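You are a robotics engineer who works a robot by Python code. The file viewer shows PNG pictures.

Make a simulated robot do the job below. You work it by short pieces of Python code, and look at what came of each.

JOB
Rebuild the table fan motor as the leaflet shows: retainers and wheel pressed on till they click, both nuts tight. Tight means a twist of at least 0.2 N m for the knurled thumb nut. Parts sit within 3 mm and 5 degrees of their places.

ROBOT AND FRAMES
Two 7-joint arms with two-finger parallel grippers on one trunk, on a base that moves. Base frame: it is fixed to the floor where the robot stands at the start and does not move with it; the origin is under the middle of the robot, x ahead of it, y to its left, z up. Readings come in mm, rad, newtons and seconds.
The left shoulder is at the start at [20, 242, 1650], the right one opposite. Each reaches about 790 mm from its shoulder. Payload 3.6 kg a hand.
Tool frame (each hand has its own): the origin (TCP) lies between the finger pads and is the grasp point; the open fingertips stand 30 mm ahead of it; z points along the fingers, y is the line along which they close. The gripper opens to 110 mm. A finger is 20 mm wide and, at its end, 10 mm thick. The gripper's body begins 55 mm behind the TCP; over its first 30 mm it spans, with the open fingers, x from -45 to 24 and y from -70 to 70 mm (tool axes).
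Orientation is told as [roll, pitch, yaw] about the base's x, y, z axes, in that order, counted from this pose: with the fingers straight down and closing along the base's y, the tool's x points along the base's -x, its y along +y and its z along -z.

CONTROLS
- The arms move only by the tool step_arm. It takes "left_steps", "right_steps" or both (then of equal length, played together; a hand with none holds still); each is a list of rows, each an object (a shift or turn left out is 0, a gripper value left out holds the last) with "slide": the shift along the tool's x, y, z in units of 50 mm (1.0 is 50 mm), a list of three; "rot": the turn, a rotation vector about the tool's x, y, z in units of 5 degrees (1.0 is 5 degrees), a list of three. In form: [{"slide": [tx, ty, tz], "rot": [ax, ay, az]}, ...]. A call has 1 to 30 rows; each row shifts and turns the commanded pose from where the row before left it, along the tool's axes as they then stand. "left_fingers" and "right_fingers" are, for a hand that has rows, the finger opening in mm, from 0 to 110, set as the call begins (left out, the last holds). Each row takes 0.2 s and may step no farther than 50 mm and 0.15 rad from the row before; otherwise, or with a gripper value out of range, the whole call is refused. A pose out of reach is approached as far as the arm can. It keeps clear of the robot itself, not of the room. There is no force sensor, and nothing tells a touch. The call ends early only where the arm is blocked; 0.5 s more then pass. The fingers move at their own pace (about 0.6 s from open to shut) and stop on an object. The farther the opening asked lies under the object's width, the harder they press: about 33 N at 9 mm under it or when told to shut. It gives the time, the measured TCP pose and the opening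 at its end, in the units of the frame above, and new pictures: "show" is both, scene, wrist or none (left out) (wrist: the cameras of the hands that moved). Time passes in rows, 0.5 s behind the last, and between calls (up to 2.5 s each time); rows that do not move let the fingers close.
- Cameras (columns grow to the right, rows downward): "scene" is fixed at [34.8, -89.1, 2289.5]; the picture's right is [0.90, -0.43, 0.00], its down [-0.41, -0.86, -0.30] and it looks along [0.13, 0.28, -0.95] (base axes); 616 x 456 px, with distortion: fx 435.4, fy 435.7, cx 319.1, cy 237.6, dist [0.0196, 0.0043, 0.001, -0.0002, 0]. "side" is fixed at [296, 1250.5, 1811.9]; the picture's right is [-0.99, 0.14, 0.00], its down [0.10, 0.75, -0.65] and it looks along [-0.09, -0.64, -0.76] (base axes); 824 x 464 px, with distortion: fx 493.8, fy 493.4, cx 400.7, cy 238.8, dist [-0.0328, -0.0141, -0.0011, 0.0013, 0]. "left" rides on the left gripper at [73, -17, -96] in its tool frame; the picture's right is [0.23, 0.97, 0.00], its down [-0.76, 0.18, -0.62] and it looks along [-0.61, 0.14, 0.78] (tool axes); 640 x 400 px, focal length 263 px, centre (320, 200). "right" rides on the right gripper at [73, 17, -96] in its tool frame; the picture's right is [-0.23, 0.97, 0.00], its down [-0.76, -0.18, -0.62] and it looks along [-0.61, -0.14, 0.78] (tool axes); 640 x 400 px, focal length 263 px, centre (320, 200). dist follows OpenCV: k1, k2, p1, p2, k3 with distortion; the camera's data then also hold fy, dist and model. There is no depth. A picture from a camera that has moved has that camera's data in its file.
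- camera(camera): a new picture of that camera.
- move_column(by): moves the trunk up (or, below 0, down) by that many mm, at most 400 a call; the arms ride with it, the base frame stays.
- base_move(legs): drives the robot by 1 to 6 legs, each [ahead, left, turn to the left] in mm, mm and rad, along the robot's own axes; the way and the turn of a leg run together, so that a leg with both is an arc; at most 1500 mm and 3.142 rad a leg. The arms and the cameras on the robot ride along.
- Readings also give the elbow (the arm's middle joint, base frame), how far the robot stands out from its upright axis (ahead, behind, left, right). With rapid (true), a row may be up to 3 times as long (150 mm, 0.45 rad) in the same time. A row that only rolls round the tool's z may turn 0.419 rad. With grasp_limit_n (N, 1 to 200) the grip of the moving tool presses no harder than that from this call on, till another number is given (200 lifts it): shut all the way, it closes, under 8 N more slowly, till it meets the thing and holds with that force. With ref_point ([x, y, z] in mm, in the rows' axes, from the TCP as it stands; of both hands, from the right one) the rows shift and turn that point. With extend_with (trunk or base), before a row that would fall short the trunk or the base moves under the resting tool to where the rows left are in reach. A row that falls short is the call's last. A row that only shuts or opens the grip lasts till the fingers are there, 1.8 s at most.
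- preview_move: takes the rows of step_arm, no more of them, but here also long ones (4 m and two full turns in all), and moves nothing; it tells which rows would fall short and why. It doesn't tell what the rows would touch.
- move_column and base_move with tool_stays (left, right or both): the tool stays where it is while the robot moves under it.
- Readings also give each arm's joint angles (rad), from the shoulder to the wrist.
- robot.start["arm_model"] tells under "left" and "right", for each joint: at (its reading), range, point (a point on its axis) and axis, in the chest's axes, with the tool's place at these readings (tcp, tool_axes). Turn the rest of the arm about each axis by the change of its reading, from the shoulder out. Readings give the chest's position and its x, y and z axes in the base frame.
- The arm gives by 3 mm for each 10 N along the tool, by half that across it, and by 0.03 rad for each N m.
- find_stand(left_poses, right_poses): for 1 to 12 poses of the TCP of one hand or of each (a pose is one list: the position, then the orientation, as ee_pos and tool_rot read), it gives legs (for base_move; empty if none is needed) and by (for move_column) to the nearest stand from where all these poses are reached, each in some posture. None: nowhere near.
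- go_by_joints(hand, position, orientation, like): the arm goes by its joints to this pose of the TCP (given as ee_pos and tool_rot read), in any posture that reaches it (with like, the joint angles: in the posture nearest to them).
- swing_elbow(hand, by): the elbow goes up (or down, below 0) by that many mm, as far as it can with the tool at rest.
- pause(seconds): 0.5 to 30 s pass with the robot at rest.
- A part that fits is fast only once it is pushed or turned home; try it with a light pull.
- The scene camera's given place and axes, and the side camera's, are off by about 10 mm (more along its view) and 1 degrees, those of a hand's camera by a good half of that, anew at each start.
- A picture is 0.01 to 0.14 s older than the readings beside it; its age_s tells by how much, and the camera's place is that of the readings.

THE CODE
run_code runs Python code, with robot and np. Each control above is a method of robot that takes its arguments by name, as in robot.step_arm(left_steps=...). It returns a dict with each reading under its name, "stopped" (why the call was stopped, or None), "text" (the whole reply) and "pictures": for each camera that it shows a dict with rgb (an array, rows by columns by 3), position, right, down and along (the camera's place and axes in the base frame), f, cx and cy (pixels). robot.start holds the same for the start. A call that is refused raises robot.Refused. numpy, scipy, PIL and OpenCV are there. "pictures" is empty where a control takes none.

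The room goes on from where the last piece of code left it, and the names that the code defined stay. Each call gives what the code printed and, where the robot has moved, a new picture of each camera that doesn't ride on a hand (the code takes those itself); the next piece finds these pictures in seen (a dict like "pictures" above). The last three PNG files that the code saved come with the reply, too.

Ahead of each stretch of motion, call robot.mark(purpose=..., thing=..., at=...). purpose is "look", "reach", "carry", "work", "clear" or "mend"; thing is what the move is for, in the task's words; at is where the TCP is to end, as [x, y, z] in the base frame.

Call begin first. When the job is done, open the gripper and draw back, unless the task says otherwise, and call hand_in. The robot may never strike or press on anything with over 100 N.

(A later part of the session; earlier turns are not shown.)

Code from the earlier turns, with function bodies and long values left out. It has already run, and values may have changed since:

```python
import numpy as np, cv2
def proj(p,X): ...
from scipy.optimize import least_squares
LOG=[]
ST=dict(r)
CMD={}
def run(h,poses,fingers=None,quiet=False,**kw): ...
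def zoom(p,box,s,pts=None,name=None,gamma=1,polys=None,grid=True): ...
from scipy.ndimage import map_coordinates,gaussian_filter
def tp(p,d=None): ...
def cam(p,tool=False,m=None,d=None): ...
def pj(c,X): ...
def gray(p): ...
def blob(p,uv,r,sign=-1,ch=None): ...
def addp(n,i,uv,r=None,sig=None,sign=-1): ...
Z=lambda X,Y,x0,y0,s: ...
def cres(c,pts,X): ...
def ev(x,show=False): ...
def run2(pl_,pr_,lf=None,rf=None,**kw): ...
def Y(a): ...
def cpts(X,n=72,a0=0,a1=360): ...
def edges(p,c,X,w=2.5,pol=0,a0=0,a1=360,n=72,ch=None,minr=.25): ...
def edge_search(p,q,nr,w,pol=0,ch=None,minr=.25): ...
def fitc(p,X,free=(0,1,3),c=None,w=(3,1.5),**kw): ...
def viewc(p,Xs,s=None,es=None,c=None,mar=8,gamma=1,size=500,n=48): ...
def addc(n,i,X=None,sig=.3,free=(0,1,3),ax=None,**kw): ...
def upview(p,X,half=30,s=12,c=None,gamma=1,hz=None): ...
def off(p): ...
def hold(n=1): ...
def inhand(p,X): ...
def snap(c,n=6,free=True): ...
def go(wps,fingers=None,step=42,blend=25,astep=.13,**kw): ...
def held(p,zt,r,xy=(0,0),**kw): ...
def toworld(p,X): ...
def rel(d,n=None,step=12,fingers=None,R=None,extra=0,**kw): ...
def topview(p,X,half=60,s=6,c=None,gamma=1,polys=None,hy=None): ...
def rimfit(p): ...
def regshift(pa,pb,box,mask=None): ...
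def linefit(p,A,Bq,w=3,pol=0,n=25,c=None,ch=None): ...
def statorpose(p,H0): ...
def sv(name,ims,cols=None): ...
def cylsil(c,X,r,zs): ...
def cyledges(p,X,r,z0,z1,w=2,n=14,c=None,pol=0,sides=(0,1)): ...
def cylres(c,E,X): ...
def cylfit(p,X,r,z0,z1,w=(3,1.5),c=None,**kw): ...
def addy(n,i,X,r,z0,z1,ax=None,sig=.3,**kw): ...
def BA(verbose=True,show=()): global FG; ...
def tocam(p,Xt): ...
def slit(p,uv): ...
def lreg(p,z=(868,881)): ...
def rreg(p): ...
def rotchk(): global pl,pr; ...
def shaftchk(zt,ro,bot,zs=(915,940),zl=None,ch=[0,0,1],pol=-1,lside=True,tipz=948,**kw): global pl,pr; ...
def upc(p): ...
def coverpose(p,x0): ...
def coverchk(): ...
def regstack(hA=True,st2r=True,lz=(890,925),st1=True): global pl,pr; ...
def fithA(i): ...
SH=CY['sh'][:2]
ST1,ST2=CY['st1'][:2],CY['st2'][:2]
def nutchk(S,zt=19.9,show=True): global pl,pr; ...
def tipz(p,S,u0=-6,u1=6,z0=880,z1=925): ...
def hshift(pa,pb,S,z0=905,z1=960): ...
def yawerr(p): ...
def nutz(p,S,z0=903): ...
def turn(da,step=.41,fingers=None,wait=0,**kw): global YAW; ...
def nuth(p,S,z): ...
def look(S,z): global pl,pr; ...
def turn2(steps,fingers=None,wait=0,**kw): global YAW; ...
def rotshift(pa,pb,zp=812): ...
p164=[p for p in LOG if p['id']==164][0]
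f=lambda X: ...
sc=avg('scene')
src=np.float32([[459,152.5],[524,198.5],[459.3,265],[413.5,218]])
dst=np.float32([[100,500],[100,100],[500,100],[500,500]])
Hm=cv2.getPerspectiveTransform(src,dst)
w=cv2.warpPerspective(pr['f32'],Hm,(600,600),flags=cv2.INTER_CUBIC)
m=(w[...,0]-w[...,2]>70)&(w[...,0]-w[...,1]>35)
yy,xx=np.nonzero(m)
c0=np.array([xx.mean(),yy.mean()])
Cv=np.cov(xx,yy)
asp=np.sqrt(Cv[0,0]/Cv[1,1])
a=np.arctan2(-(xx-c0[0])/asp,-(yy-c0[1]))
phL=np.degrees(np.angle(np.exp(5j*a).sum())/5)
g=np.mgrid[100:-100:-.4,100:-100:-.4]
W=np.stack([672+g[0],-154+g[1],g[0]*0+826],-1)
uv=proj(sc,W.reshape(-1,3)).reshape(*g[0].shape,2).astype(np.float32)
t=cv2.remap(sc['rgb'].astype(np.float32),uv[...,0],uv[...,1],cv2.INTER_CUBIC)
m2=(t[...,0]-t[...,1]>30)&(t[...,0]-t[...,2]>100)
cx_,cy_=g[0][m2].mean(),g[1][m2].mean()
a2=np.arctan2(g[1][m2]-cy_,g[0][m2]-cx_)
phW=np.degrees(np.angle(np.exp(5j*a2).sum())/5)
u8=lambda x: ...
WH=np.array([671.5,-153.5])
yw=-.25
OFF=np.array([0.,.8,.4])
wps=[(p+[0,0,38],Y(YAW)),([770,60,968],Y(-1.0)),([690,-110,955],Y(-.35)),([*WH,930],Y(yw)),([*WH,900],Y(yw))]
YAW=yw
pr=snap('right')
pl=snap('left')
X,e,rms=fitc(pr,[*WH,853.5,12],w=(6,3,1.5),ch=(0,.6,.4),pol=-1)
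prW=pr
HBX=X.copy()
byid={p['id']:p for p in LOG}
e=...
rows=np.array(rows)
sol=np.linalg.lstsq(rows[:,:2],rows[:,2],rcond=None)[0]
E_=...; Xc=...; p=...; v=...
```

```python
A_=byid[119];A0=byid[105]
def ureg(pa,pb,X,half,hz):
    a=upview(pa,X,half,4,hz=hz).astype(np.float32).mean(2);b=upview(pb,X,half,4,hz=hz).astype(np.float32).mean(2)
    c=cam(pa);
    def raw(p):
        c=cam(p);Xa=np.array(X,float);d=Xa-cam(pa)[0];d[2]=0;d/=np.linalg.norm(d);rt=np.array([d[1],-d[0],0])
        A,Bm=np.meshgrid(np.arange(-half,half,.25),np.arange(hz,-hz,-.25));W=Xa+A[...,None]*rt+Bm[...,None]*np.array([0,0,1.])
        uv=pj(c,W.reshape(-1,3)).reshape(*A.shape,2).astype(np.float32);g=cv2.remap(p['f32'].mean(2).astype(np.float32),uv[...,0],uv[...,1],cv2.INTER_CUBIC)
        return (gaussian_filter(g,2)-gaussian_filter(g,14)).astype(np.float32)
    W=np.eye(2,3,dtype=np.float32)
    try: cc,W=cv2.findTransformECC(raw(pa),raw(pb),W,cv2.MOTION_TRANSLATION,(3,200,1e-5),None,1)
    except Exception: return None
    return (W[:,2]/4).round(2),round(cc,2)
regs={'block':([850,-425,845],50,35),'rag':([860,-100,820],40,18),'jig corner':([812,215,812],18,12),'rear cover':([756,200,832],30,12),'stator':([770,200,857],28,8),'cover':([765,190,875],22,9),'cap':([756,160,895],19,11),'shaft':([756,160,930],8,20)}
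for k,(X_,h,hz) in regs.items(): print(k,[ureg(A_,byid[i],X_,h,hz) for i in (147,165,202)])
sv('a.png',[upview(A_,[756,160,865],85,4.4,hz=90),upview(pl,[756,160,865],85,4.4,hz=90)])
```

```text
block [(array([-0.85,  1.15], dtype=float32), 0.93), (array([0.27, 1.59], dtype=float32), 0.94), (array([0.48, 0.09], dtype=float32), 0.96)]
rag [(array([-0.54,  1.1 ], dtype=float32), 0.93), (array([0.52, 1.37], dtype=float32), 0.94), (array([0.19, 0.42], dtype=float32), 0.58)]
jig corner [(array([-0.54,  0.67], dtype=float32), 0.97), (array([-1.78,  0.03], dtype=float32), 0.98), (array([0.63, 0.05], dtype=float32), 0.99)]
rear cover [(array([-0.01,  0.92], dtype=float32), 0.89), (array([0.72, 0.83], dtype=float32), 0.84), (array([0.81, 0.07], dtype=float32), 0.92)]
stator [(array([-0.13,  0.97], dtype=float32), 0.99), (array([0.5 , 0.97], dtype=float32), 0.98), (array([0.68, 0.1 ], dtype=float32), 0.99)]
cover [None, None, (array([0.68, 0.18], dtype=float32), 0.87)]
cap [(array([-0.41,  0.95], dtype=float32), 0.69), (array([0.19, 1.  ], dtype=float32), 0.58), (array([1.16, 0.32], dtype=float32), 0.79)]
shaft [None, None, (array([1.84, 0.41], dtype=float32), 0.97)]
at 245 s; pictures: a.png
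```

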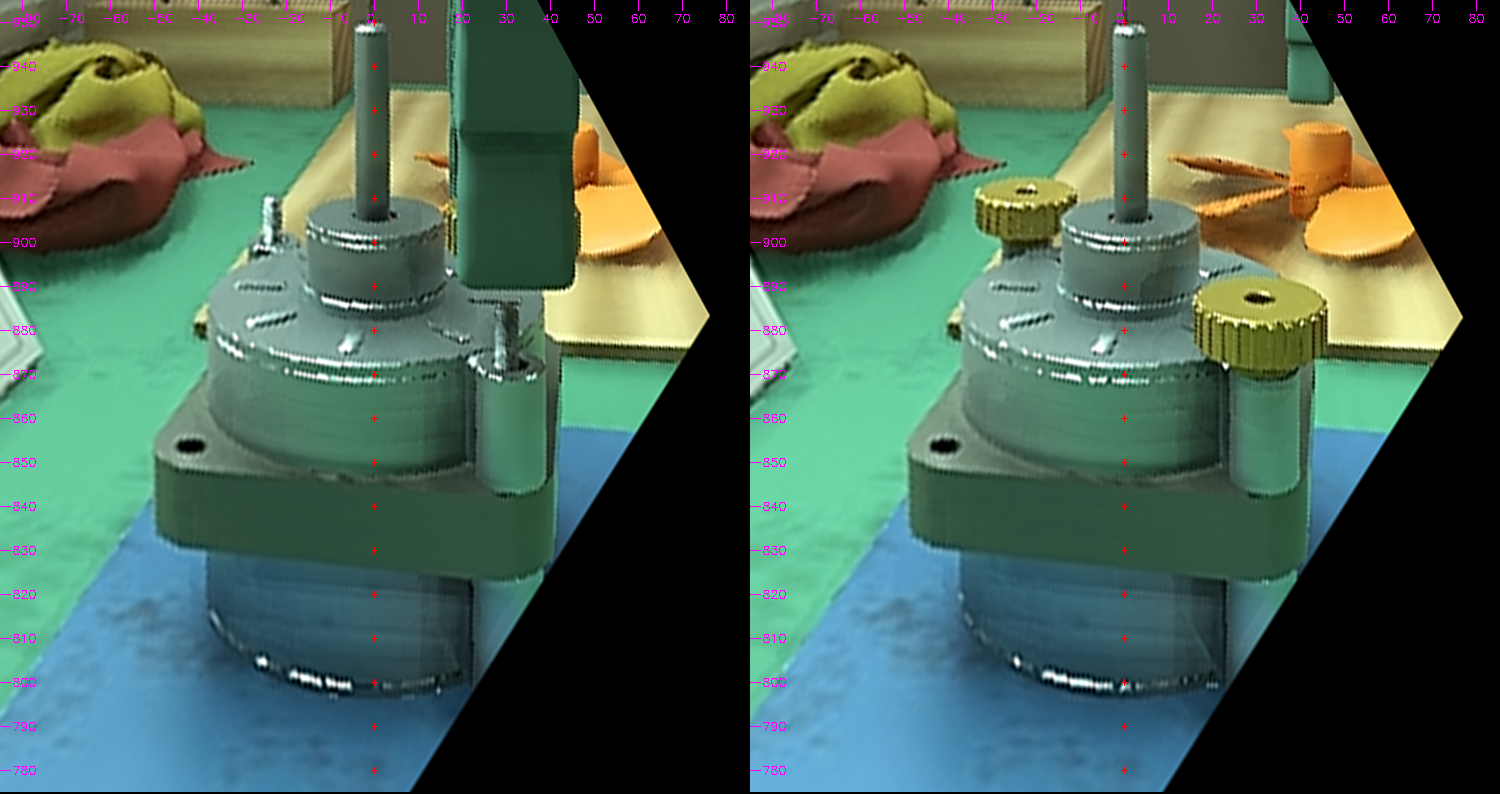

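```python
q=tp(prW)[0];d=np.r_[HBX[:2],867.3]-q;print(d)
r=go([(CMD['right'][0]+OFF+d,Y(yw))],step=16,blend=0)
pr=snap('right');pl=snap('left');print(pr['id'],tp(pr)[0].round(2),off(pr))
X,e,rms=fitc(pr,[*HBX[:2],853.5,12.2],w=(4,2,1.5),ch=(0,.6,.4),pol=-1);print(X.round(2),rms,len(e))
Xh,eh,rms=held(pr,tp(pr)[0][2]-853.5,12.2,w=(4,2,1.5),ch=(0,.6,.4),pol=-1);print('in hand',Xh.round(2))
e0=fitc(prW,HBX,w=(1.5,),ch=(0,.6,.4),pol=-1)[1]
s=least_squares(lambda X:np.r_[cres(cam(prW),e0,X),cres(cam(pr),e,X)],HBX,loss='cauchy',f_scale=.3);print('two views',s.x.round(2))
sv('a.png',[zoom(pr,(200,60,430,260),3.6,polys=[e]),upview(pl,[*X[:2],845],40,8,hz=45)])
```

```text
[ -0.98511384   1.75302503 -32.88048791]
t 246.1 pos [670.3, -152.8, 867.4] err [-0.2 -0.3  0.7] [-0.0015 -0.0017 -0.007 ] gap 45.6 q [0.188, 0.937, -0.475, 1.805, 1.424, -1.752, 1.316] chest [318.3, 208.1, 1299.7] None []
203 [ 670.56 -152.46  866.92] (array([0.04550388, 0.08505819, 0.19720803]), array([ 0.00013387, -0.00154736, -0.00694996]))
[ 670.65 -151.8   853.5    11.95] 0.1469201582457328 61
in hand [ -0.11   0.66 -13.42  11.95]
two views [ 671.97 -152.46  851.44   12.22]
at 246 s; pictures: scene, side, a.png
```

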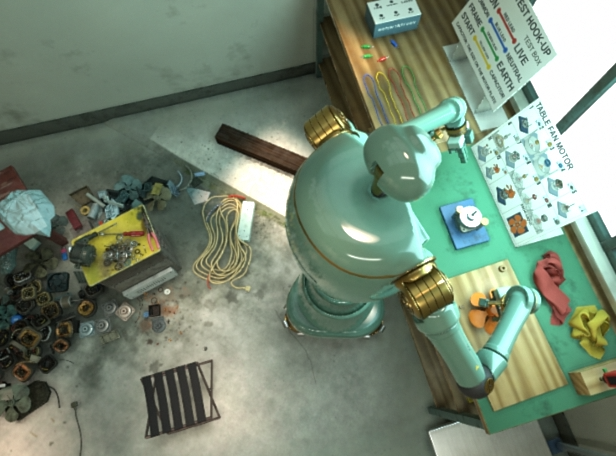

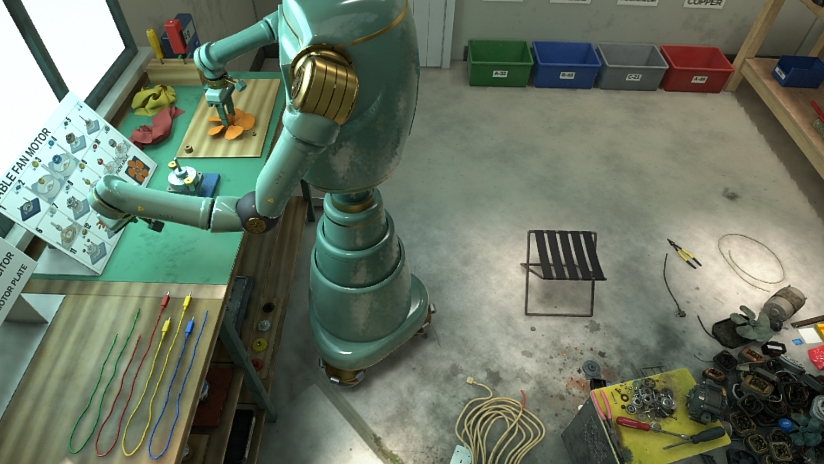

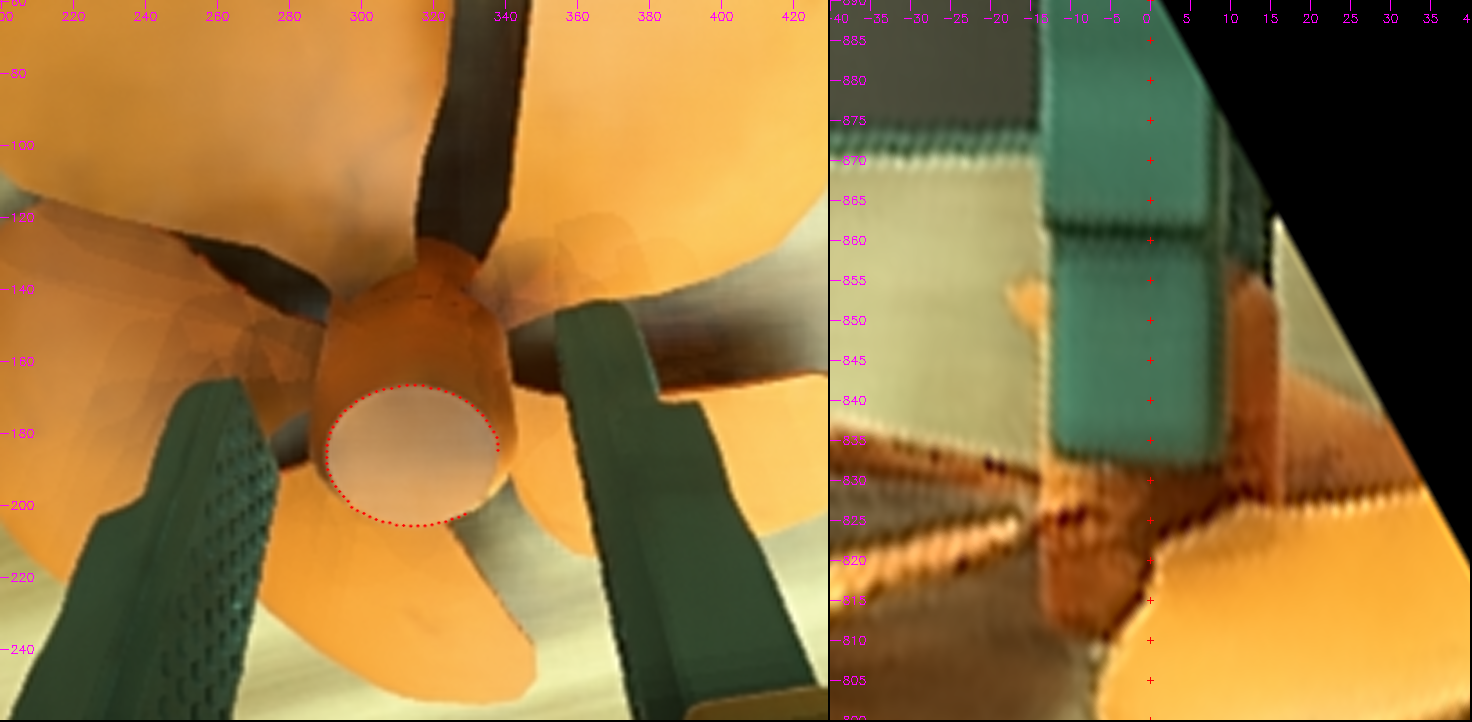

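```python
prG=pr;ZB=tp(pr)[0][2]-811.7;ZT=ZB-41
r=run('right',hold(1),fingers=0,grasp_limit_n=200)
pr=snap('right');prH=pr;Xh,eh,rms=held(pr,ZT,12.1,w=(4,2,1.5),ch=(0,.6,.4),pol=-1);print('in hand',Xh.round(2),ZB,ST['right_finger_gap'])
assert 26<ST['right_finger_gap']<31
SHN=np.array([755.5,159.8]);T=SHN-Xh[:2]
robot.mark(purpose='carry',thing='wheel',at=[*T.round(1).tolist(),986])
OFF=np.array([0.3,1.0,.5]);p=CMD['right'][0]+OFF
wps=[(p+[0,0,70],Y(yw)),([700,-50,1025],Y(-.15)),([748,125,1040],Y(0)),([*T,1035],Y(0)),([*T,948+ZB+6],Y(0))]
r=go(wps);YAW=0
def wchk():
    global pr,pl
    pr=snap('right');pl=snap('left');q=tp(pr)[0];print(pr['id'],q.round(2),off(pr)[0].round(2),off(pr)[1].round(4))
    Xh,eh,rms=held(pr,ZT,12.1,w=(3,1.5),ch=(0,.6,.4),pol=-1);W=toworld(pr,Xh);print('in hand',Xh.round(2),'world',W.round(2))
    sv('a.png',[zoom(pr,(190,0,440,250),3,polys=[eh,pj(cam(pr),cpts([*SHN,904,15.6])),pj(cam(pr),cpts([*ST1,900.5,12.5])),pj(cam(pr),cpts([*ST2,900.5,12.5]))]),upview(pl,[*SHN,955],40,9,hz=42)])
wchk()
```

```text
t 247.0 pos [670.2, -152.7, 867.3] err [-0.3 -0.2  0.6] [-0.0015 -0.0017 -0.007 ] gap 28.1 q [0.188, 0.937, -0.476, 1.805, 1.424, -1.752, 1.318] chest [318.3, 208.1, 1299.7] None []
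in hand [  1.23  -0.34 -14.22  12.24] 55.216720124727544 28.1
t 250.0 pos [753.6, 159.3, 1009.4] err [-0.4  0.2  0.7] [ 0.     0.001 -0.002] gap 28.1 q [0.993, 0.267, -1.011, 1.609, 1.859, -2.423, 2.033] chest [318.8, 208.5, 1298.0] None []
206 [ 754.68  159.23 1009.12] [0.7  0.09 0.41] [-0.0006  0.001  -0.0024]
in hand [  1.22  -0.33 -14.22  12.29] world [755.88 158.89 994.91]
at 250 s; pictures: scene, side, a.png
```

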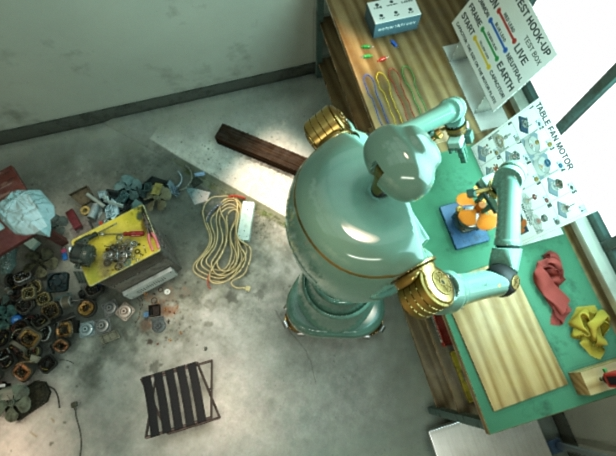

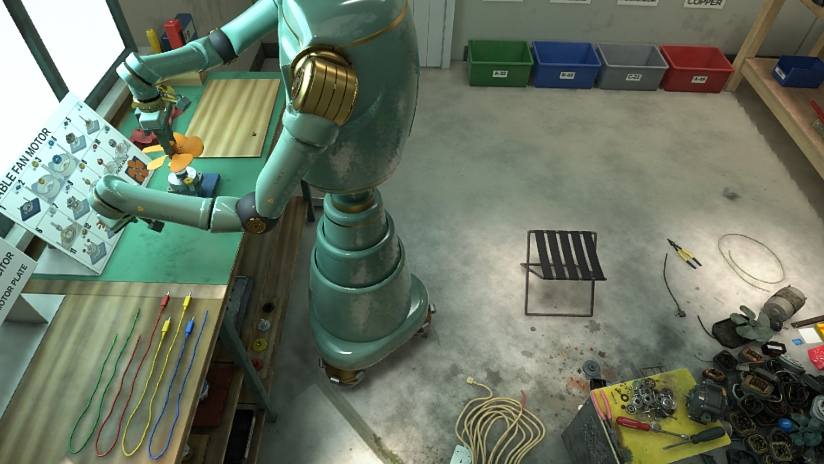

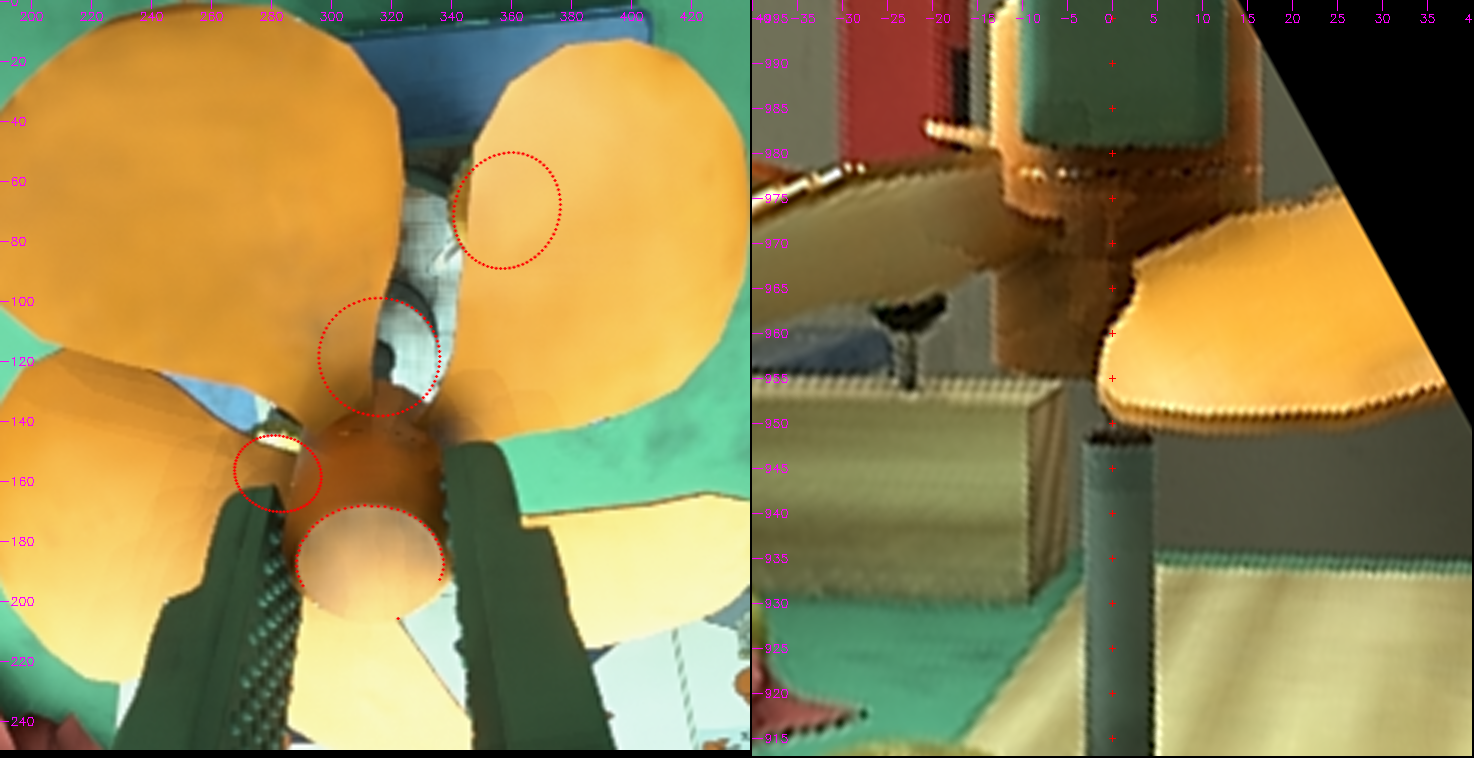

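```python
def prof(p,X,z0,z1,half=22):
    c=cam(p);X=np.array([*X[:2],0.]);d=X-c[0];d[2]=0;d/=np.linalg.norm(d);rt=np.array([d[1],-d[0],0])
    us=np.arange(-half,half,.05);A,Z_=np.meshgrid(us,np.arange(z0,z1,.5));W=X+A[...,None]*rt+Z_[...,None]*np.array([0,0,1.])
    uv=pj(c,W.reshape(-1,3)).reshape(*A.shape,2).astype(np.float32);im=cv2.remap(p['f32'],uv[...,0],uv[...,1],cv2.INTER_CUBIC).mean(0)
    g=np.linalg.norm(np.gradient(gaussian_filter(im,(4,0)),axis=0),axis=1);return us,g
def edge(p,X,z0,z1,u0,w=2):
    us,g=prof(p,X,z0,z1);m=abs(us-u0)<w;return round(us[m][np.argmax(g[m])],2)
print('shaft',[(edge(pl,SHN,a,b,-3),edge(pl,SHN,a,b,4.7)) for a,b in((937,946),(920,930))])
print('hub',edge(pl,SHN,985,992,-13.4),edge(pl,SHN,977,983,16.5),edge(pl,SHN,957,965,-13))
for X0,kw in [([*SHN,904,15.0],dict(a0=20,a1=170)),([*SHN,904,5.0],dict(a0=30,a1=170))]:
    pass
sv('a.png',[topview(pr,[*SHN,904],24,16,polys=[cpts([*SHN,904,15.6]),cpts([*SHN,904,4])]),topview(byid[164],[*SHN,904],24,16,polys=[cpts([*SHN,904,15.6]),cpts([*SHN,904,4])])])
sv('b.png',[upview(pr,[*toworld(pr,Xh)[:2],960],30,10,hz=45),topview(byid[199],[*SHN,904],24,16,polys=[cpts([*SHN,904,15.6]),cpts([*SHN,904,4])])])
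```

```text
shaft [(np.float64(-3.3), np.float64(4.5)), (np.float64(-3.05), np.float64(4.7))]
hub -13.55 16.0 -12.75
at 250 s; pictures: a.png, b.png
```

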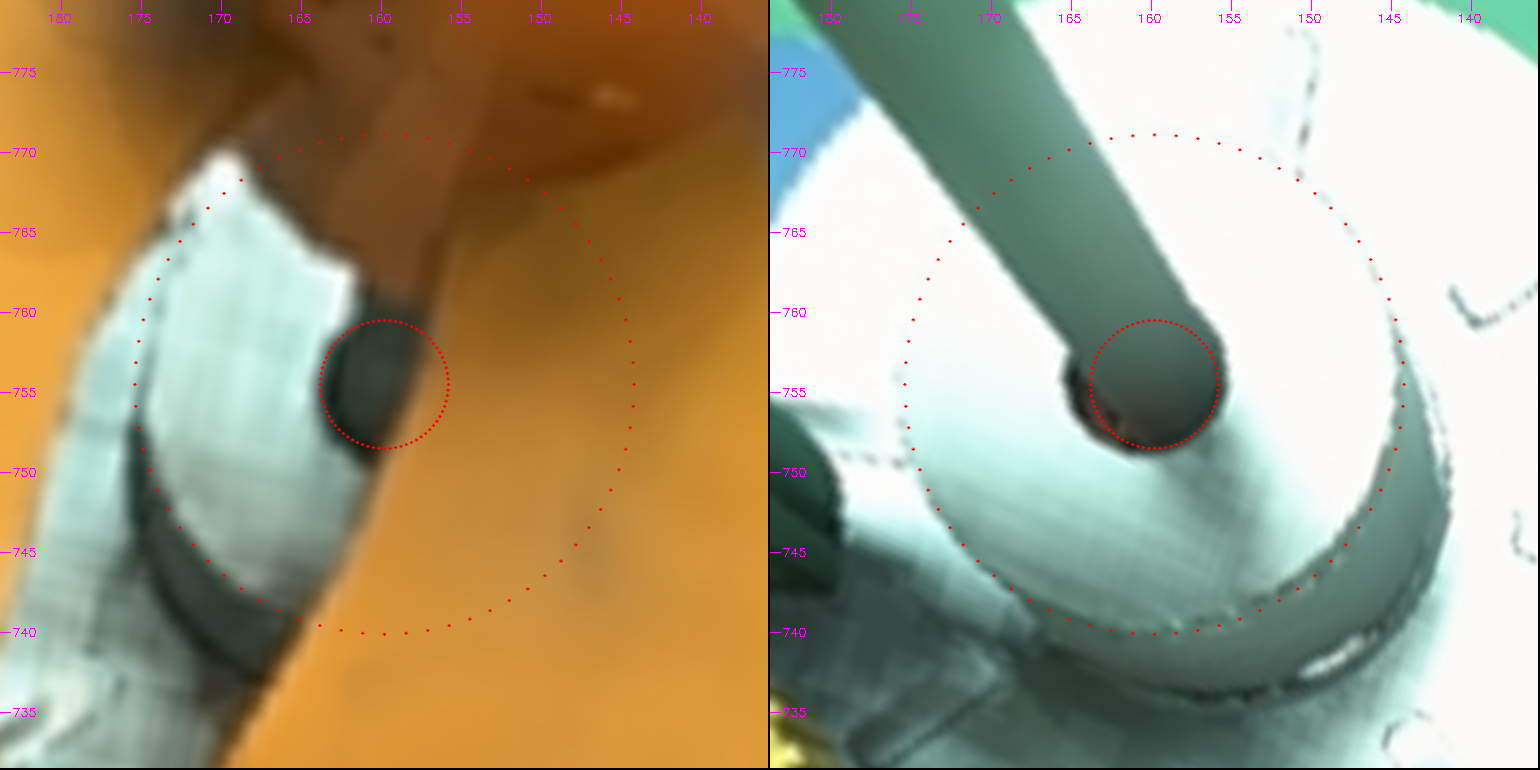

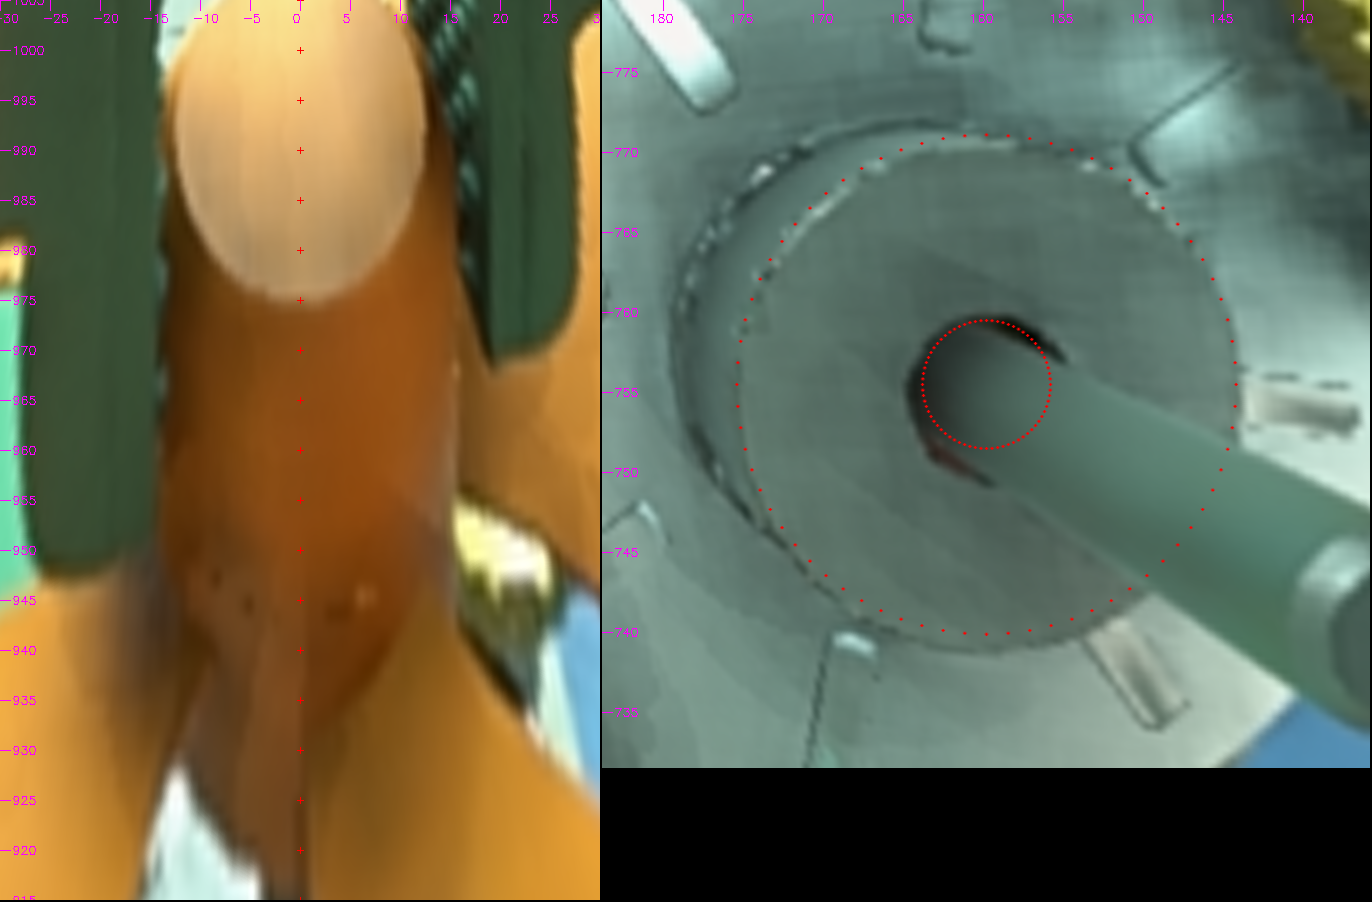

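```python
p,R=CMD['right'];pl0=pl
r=run('right',[(p+np.array([1.5,.5,-3]),R),(p+np.array([1.5,.5,-7]),R),(p+np.array([1.5,.5,-11]),R)])
wchk();print(hshift(pl0,pl,SHN,965,1000))
print('shaft',[(edge(pl,SHN,a,b,-3),edge(pl,SHN,a,b,4.7)) for a,b in((925,934),(912,920))])
print('hub',edge(pl,SHN,974,981,-14.4),edge(pl,SHN,966,972,15),edge(pl,SHN,946,954,-14))
```

```text
t 250.8 pos [756.4, 159.5, 998.2] err [ 0.9 -0.1  0.5] [ 0.     0.003 -0.003] gap 28.1 q [0.969, 0.258, -1.0, 1.588, 1.81, -2.4, 1.993] chest [318.8, 208.6, 1298.0] None []
208 [756.12 159.6  998.27] [ 0.64 -0.04  0.56] [-0.0001  0.0026 -0.0034]
in hand [  1.22  -0.31 -14.22  12.28] world [757.3  159.29 984.05]
(np.float64(-8.45), np.float64(0.246))
shaft [(np.float64(-3.1), np.float64(4.6)), (np.float64(-3.15), np.float64(4.65))]
hub -15.05 14.5 -14.35
at 251 s; pictures: scene, side, a.png
```

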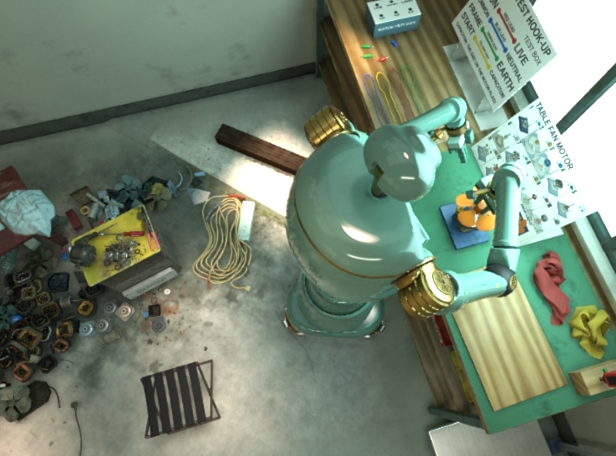

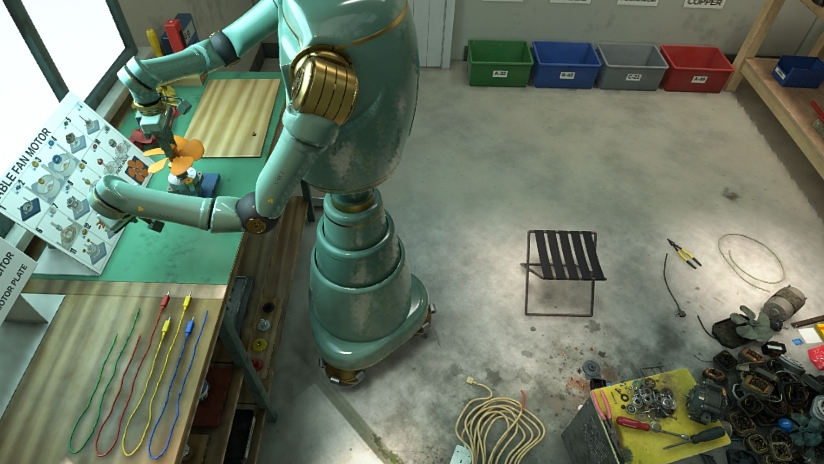

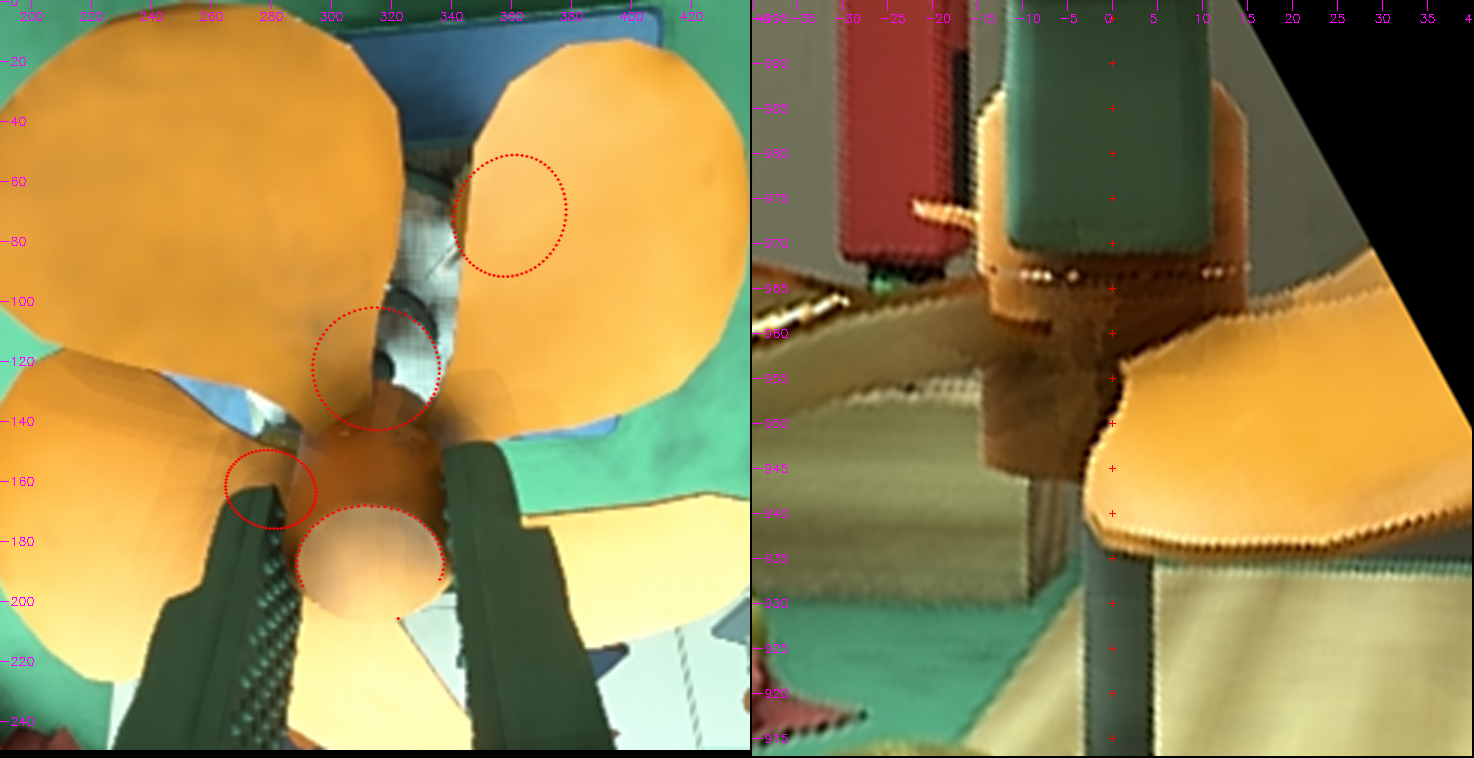

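```python
def ringz(p,z0):
    c=cam(p);X=np.array([*SHN,0.]);d=X-c[0];d[2]=0;d/=np.linalg.norm(d);rt=np.array([d[1],-d[0],0])
    zs=np.arange(z0-4,z0+4,.05);A,Z_=np.meshgrid(np.arange(-13.5,-9.5,.25),zs);W=X+A[...,None]*rt+Z_[...,None]*np.array([0,0,1.])
    uv=pj(c,W.reshape(-1,3)).reshape(*A.shape,2).astype(np.float32);im=cv2.remap(p['f32'],uv[...,0],uv[...,1],cv2.INTER_CUBIC).mean(1)
    g=np.linalg.norm(np.gradient(gaussian_filter(im,(4,0)),axis=0),axis=1);return round(zs[np.argmax(g)],2)
print('hub bottom',ringz(pl0,956),ringz(pl,945))
robot.mark(purpose='work',thing='wheel',at=[756,159.6,979])
r=rel([0,0,-18],n=4)
wchk();print('hub bottom',ringz(pl,929))
```

```text
hub bottom 954.85 944.25
t 251.9 pos [755.1, 160.6, 982.4] err [-0.4  1.   2.7] [ 0.     0.003 -0.002] gap 28.1 q [0.93, 0.246, -0.99, 1.56, 1.735, -2.36, 1.934] chest [318.5, 208.7, 1298.1] None []
210 [755.74 160.78 982.01] [0.27 1.14 2.29] [-0.0009  0.003  -0.0021]
in hand [  1.28  -0.31 -14.22  12.32] world [756.97 160.45 967.79]
hub bottom 926.05
at 252 s; pictures: scene, side, a.png
```

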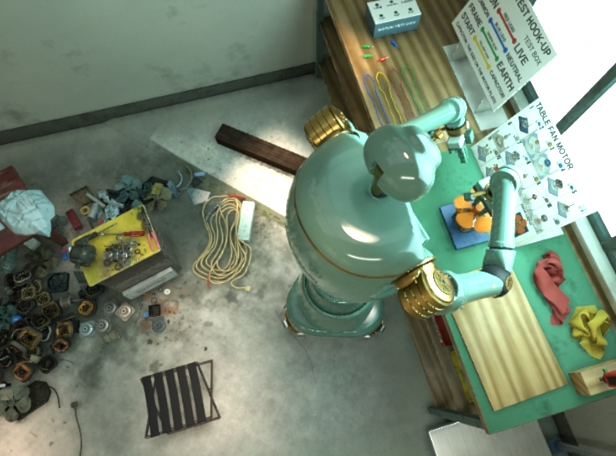

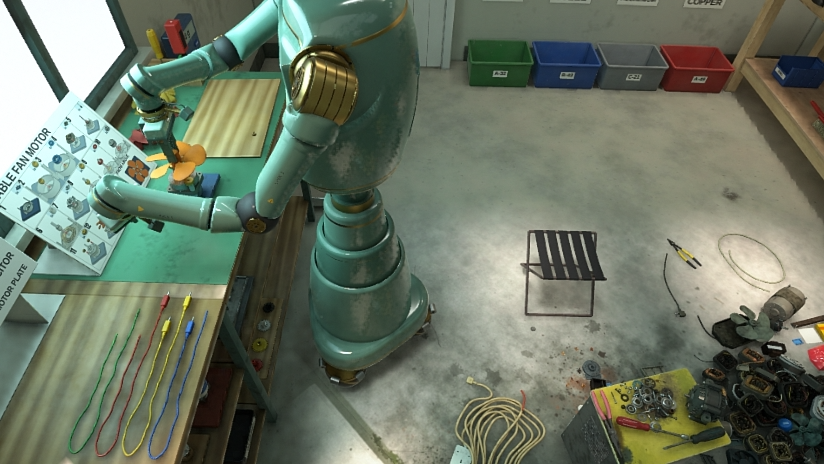

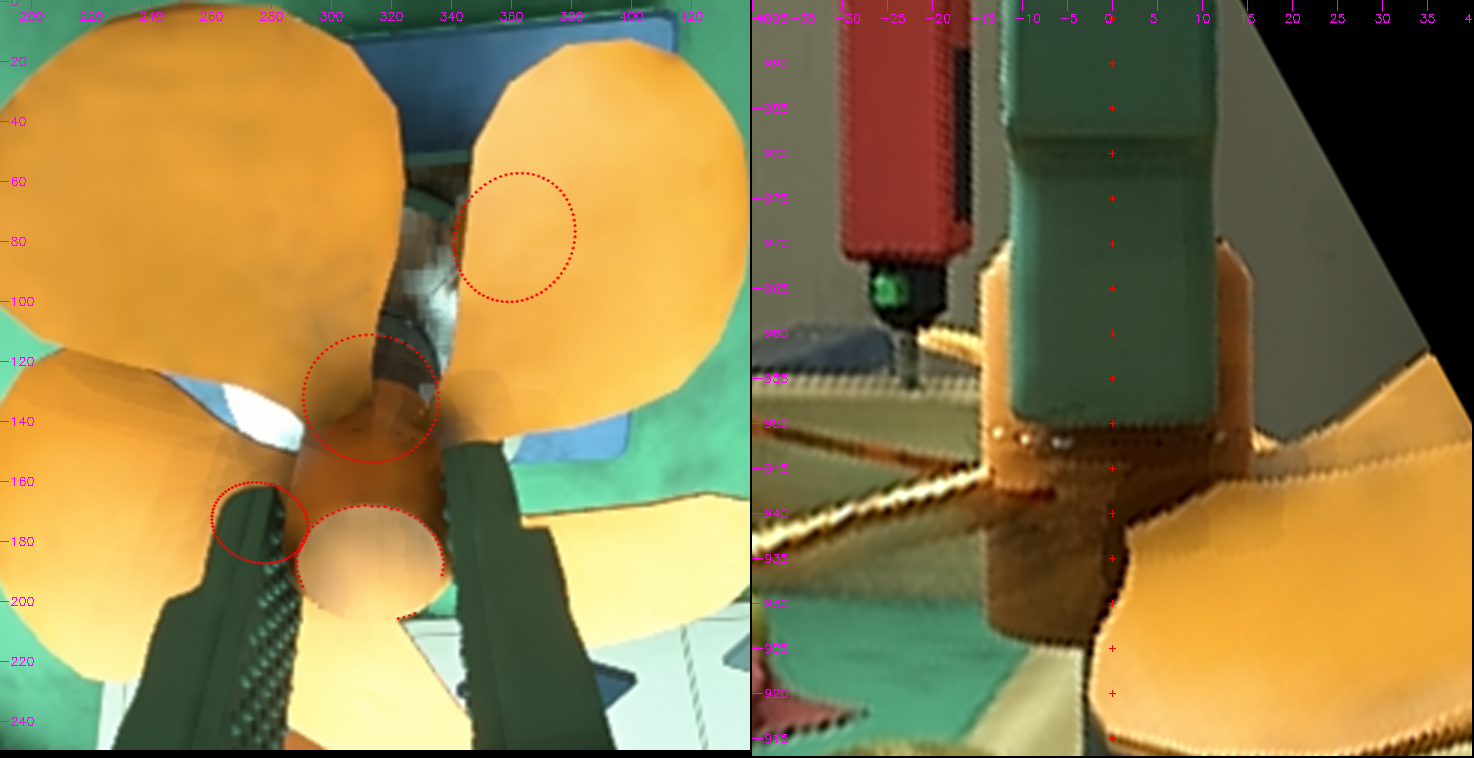

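```python
pl1=pl
r=rel([0,0,-8.5],n=3)
wchk();print('hub bottom',ringz(pl1,926),ringz(pl,924))
```

```text
t 252.7 pos [755.9, 161.8, 980.7] err [0.4 2.2 9.5] [-0.    -0.001 -0.003] gap 28.0 q [0.911, 0.236, -0.969, 1.557, 1.714, -2.368, 1.923] chest [317.0, 208.4, 1300.5] None []
212 [756.3  161.   980.84] [0.82 1.36 9.62] [ 0.0002 -0.0018 -0.003 ]
in hand [  1.44  -0.2  -14.22  12.29] world [757.76 160.8  966.63]
hub bottom 926.05 923.15
at 253 s; pictures: scene, side, a.png
```

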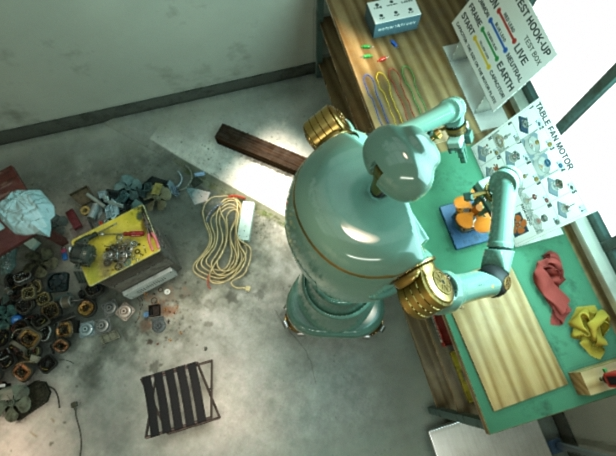

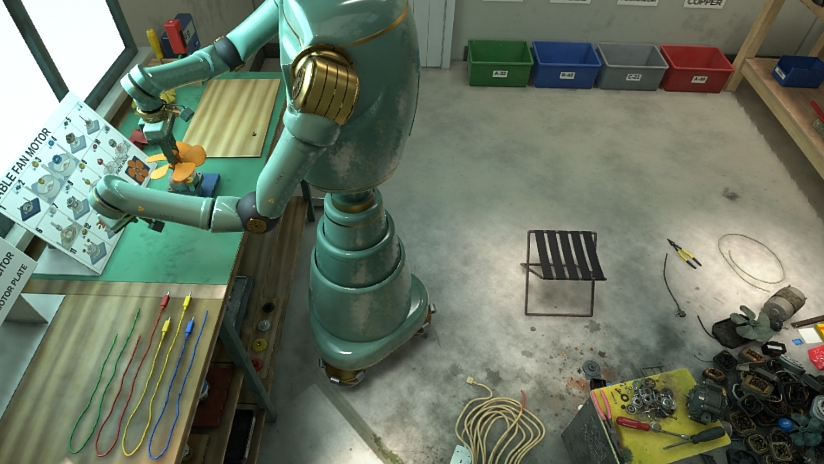

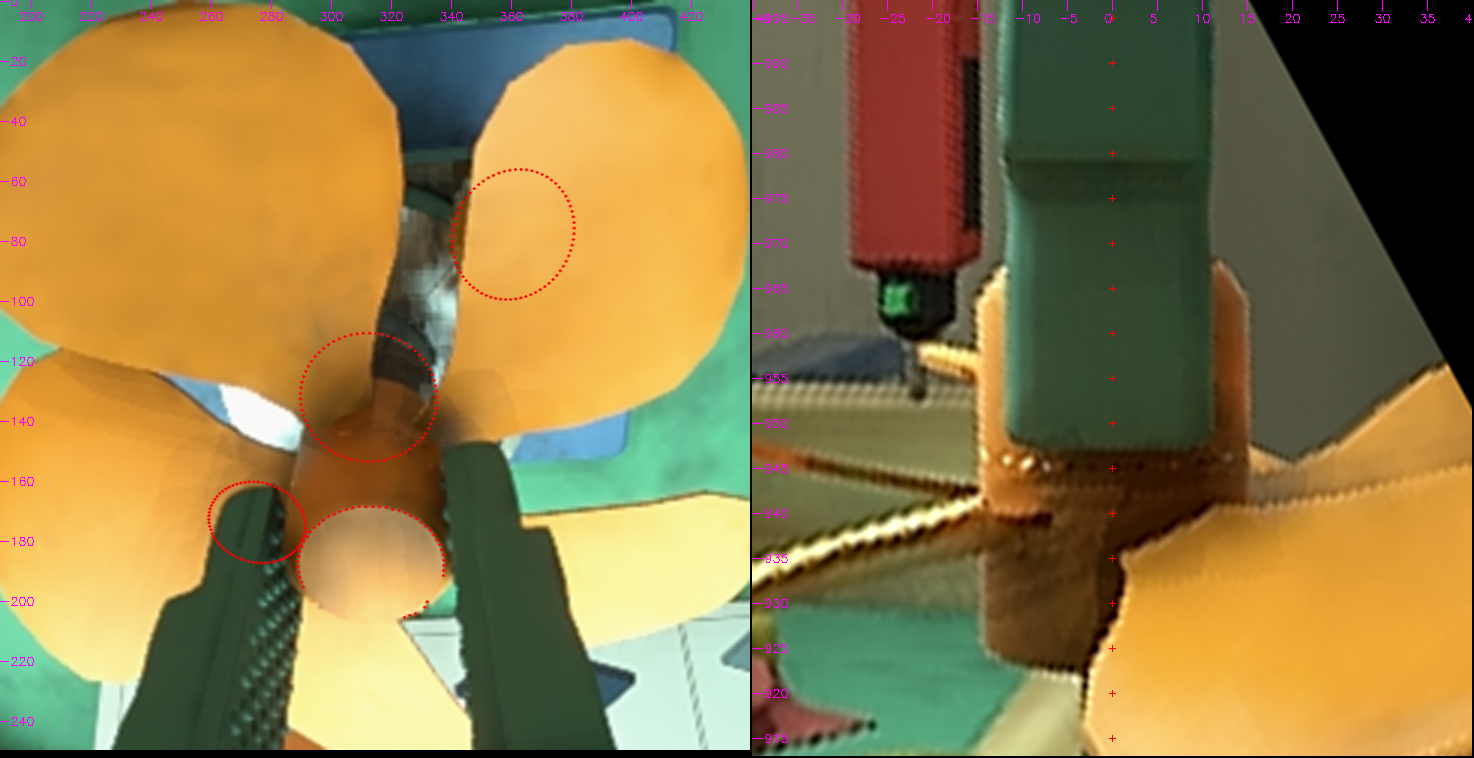

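```python
pl2=pl
r=rel([0,0,12.3],n=4)
wchk();print('hub bottom',ringz(pl2,924),ringz(pl,925.5))
for k in ('stator','cover','block'): print(k,[ureg(pl1,p_,*regs[k]) for p_ in (pl2,pl)])
sv('b.png',[upview(p_,[*SHN,920],28,9,hz=40) for p_ in (pl1,pl2,pl)])
```

```text
t 253.7 pos [756.6, 158.4, 982.0] err [ 1.1 -1.2 -1.5] [ 0.001 -0.    -0.005] gap 28.0 q [0.918, 0.244, -0.976, 1.571, 1.73, -2.372, 1.937] chest [319.8, 208.4, 1299.3] None []
214 [757.14 159.22 981.69] [ 1.66 -0.42 -1.83] [ 0.0018 -0.0001 -0.0038]
in hand [  1.37  -0.17 -14.22  12.28] world [758.51 159.07 967.47]
hub bottom 923.15 925.25
stator [(array([0.3 , 1.44], dtype=float32), 0.98), (array([-0.63,  0.87], dtype=float32), 0.98)]
cover [(array([0.62, 2.29], dtype=float32), 0.32), (array([-1.77,  0.86], dtype=float32), 0.46)]
block [None, (array([-0.75,  0.55], dtype=float32), 0.92)]
at 254 s; pictures: scene, side, a.png, b.png
```

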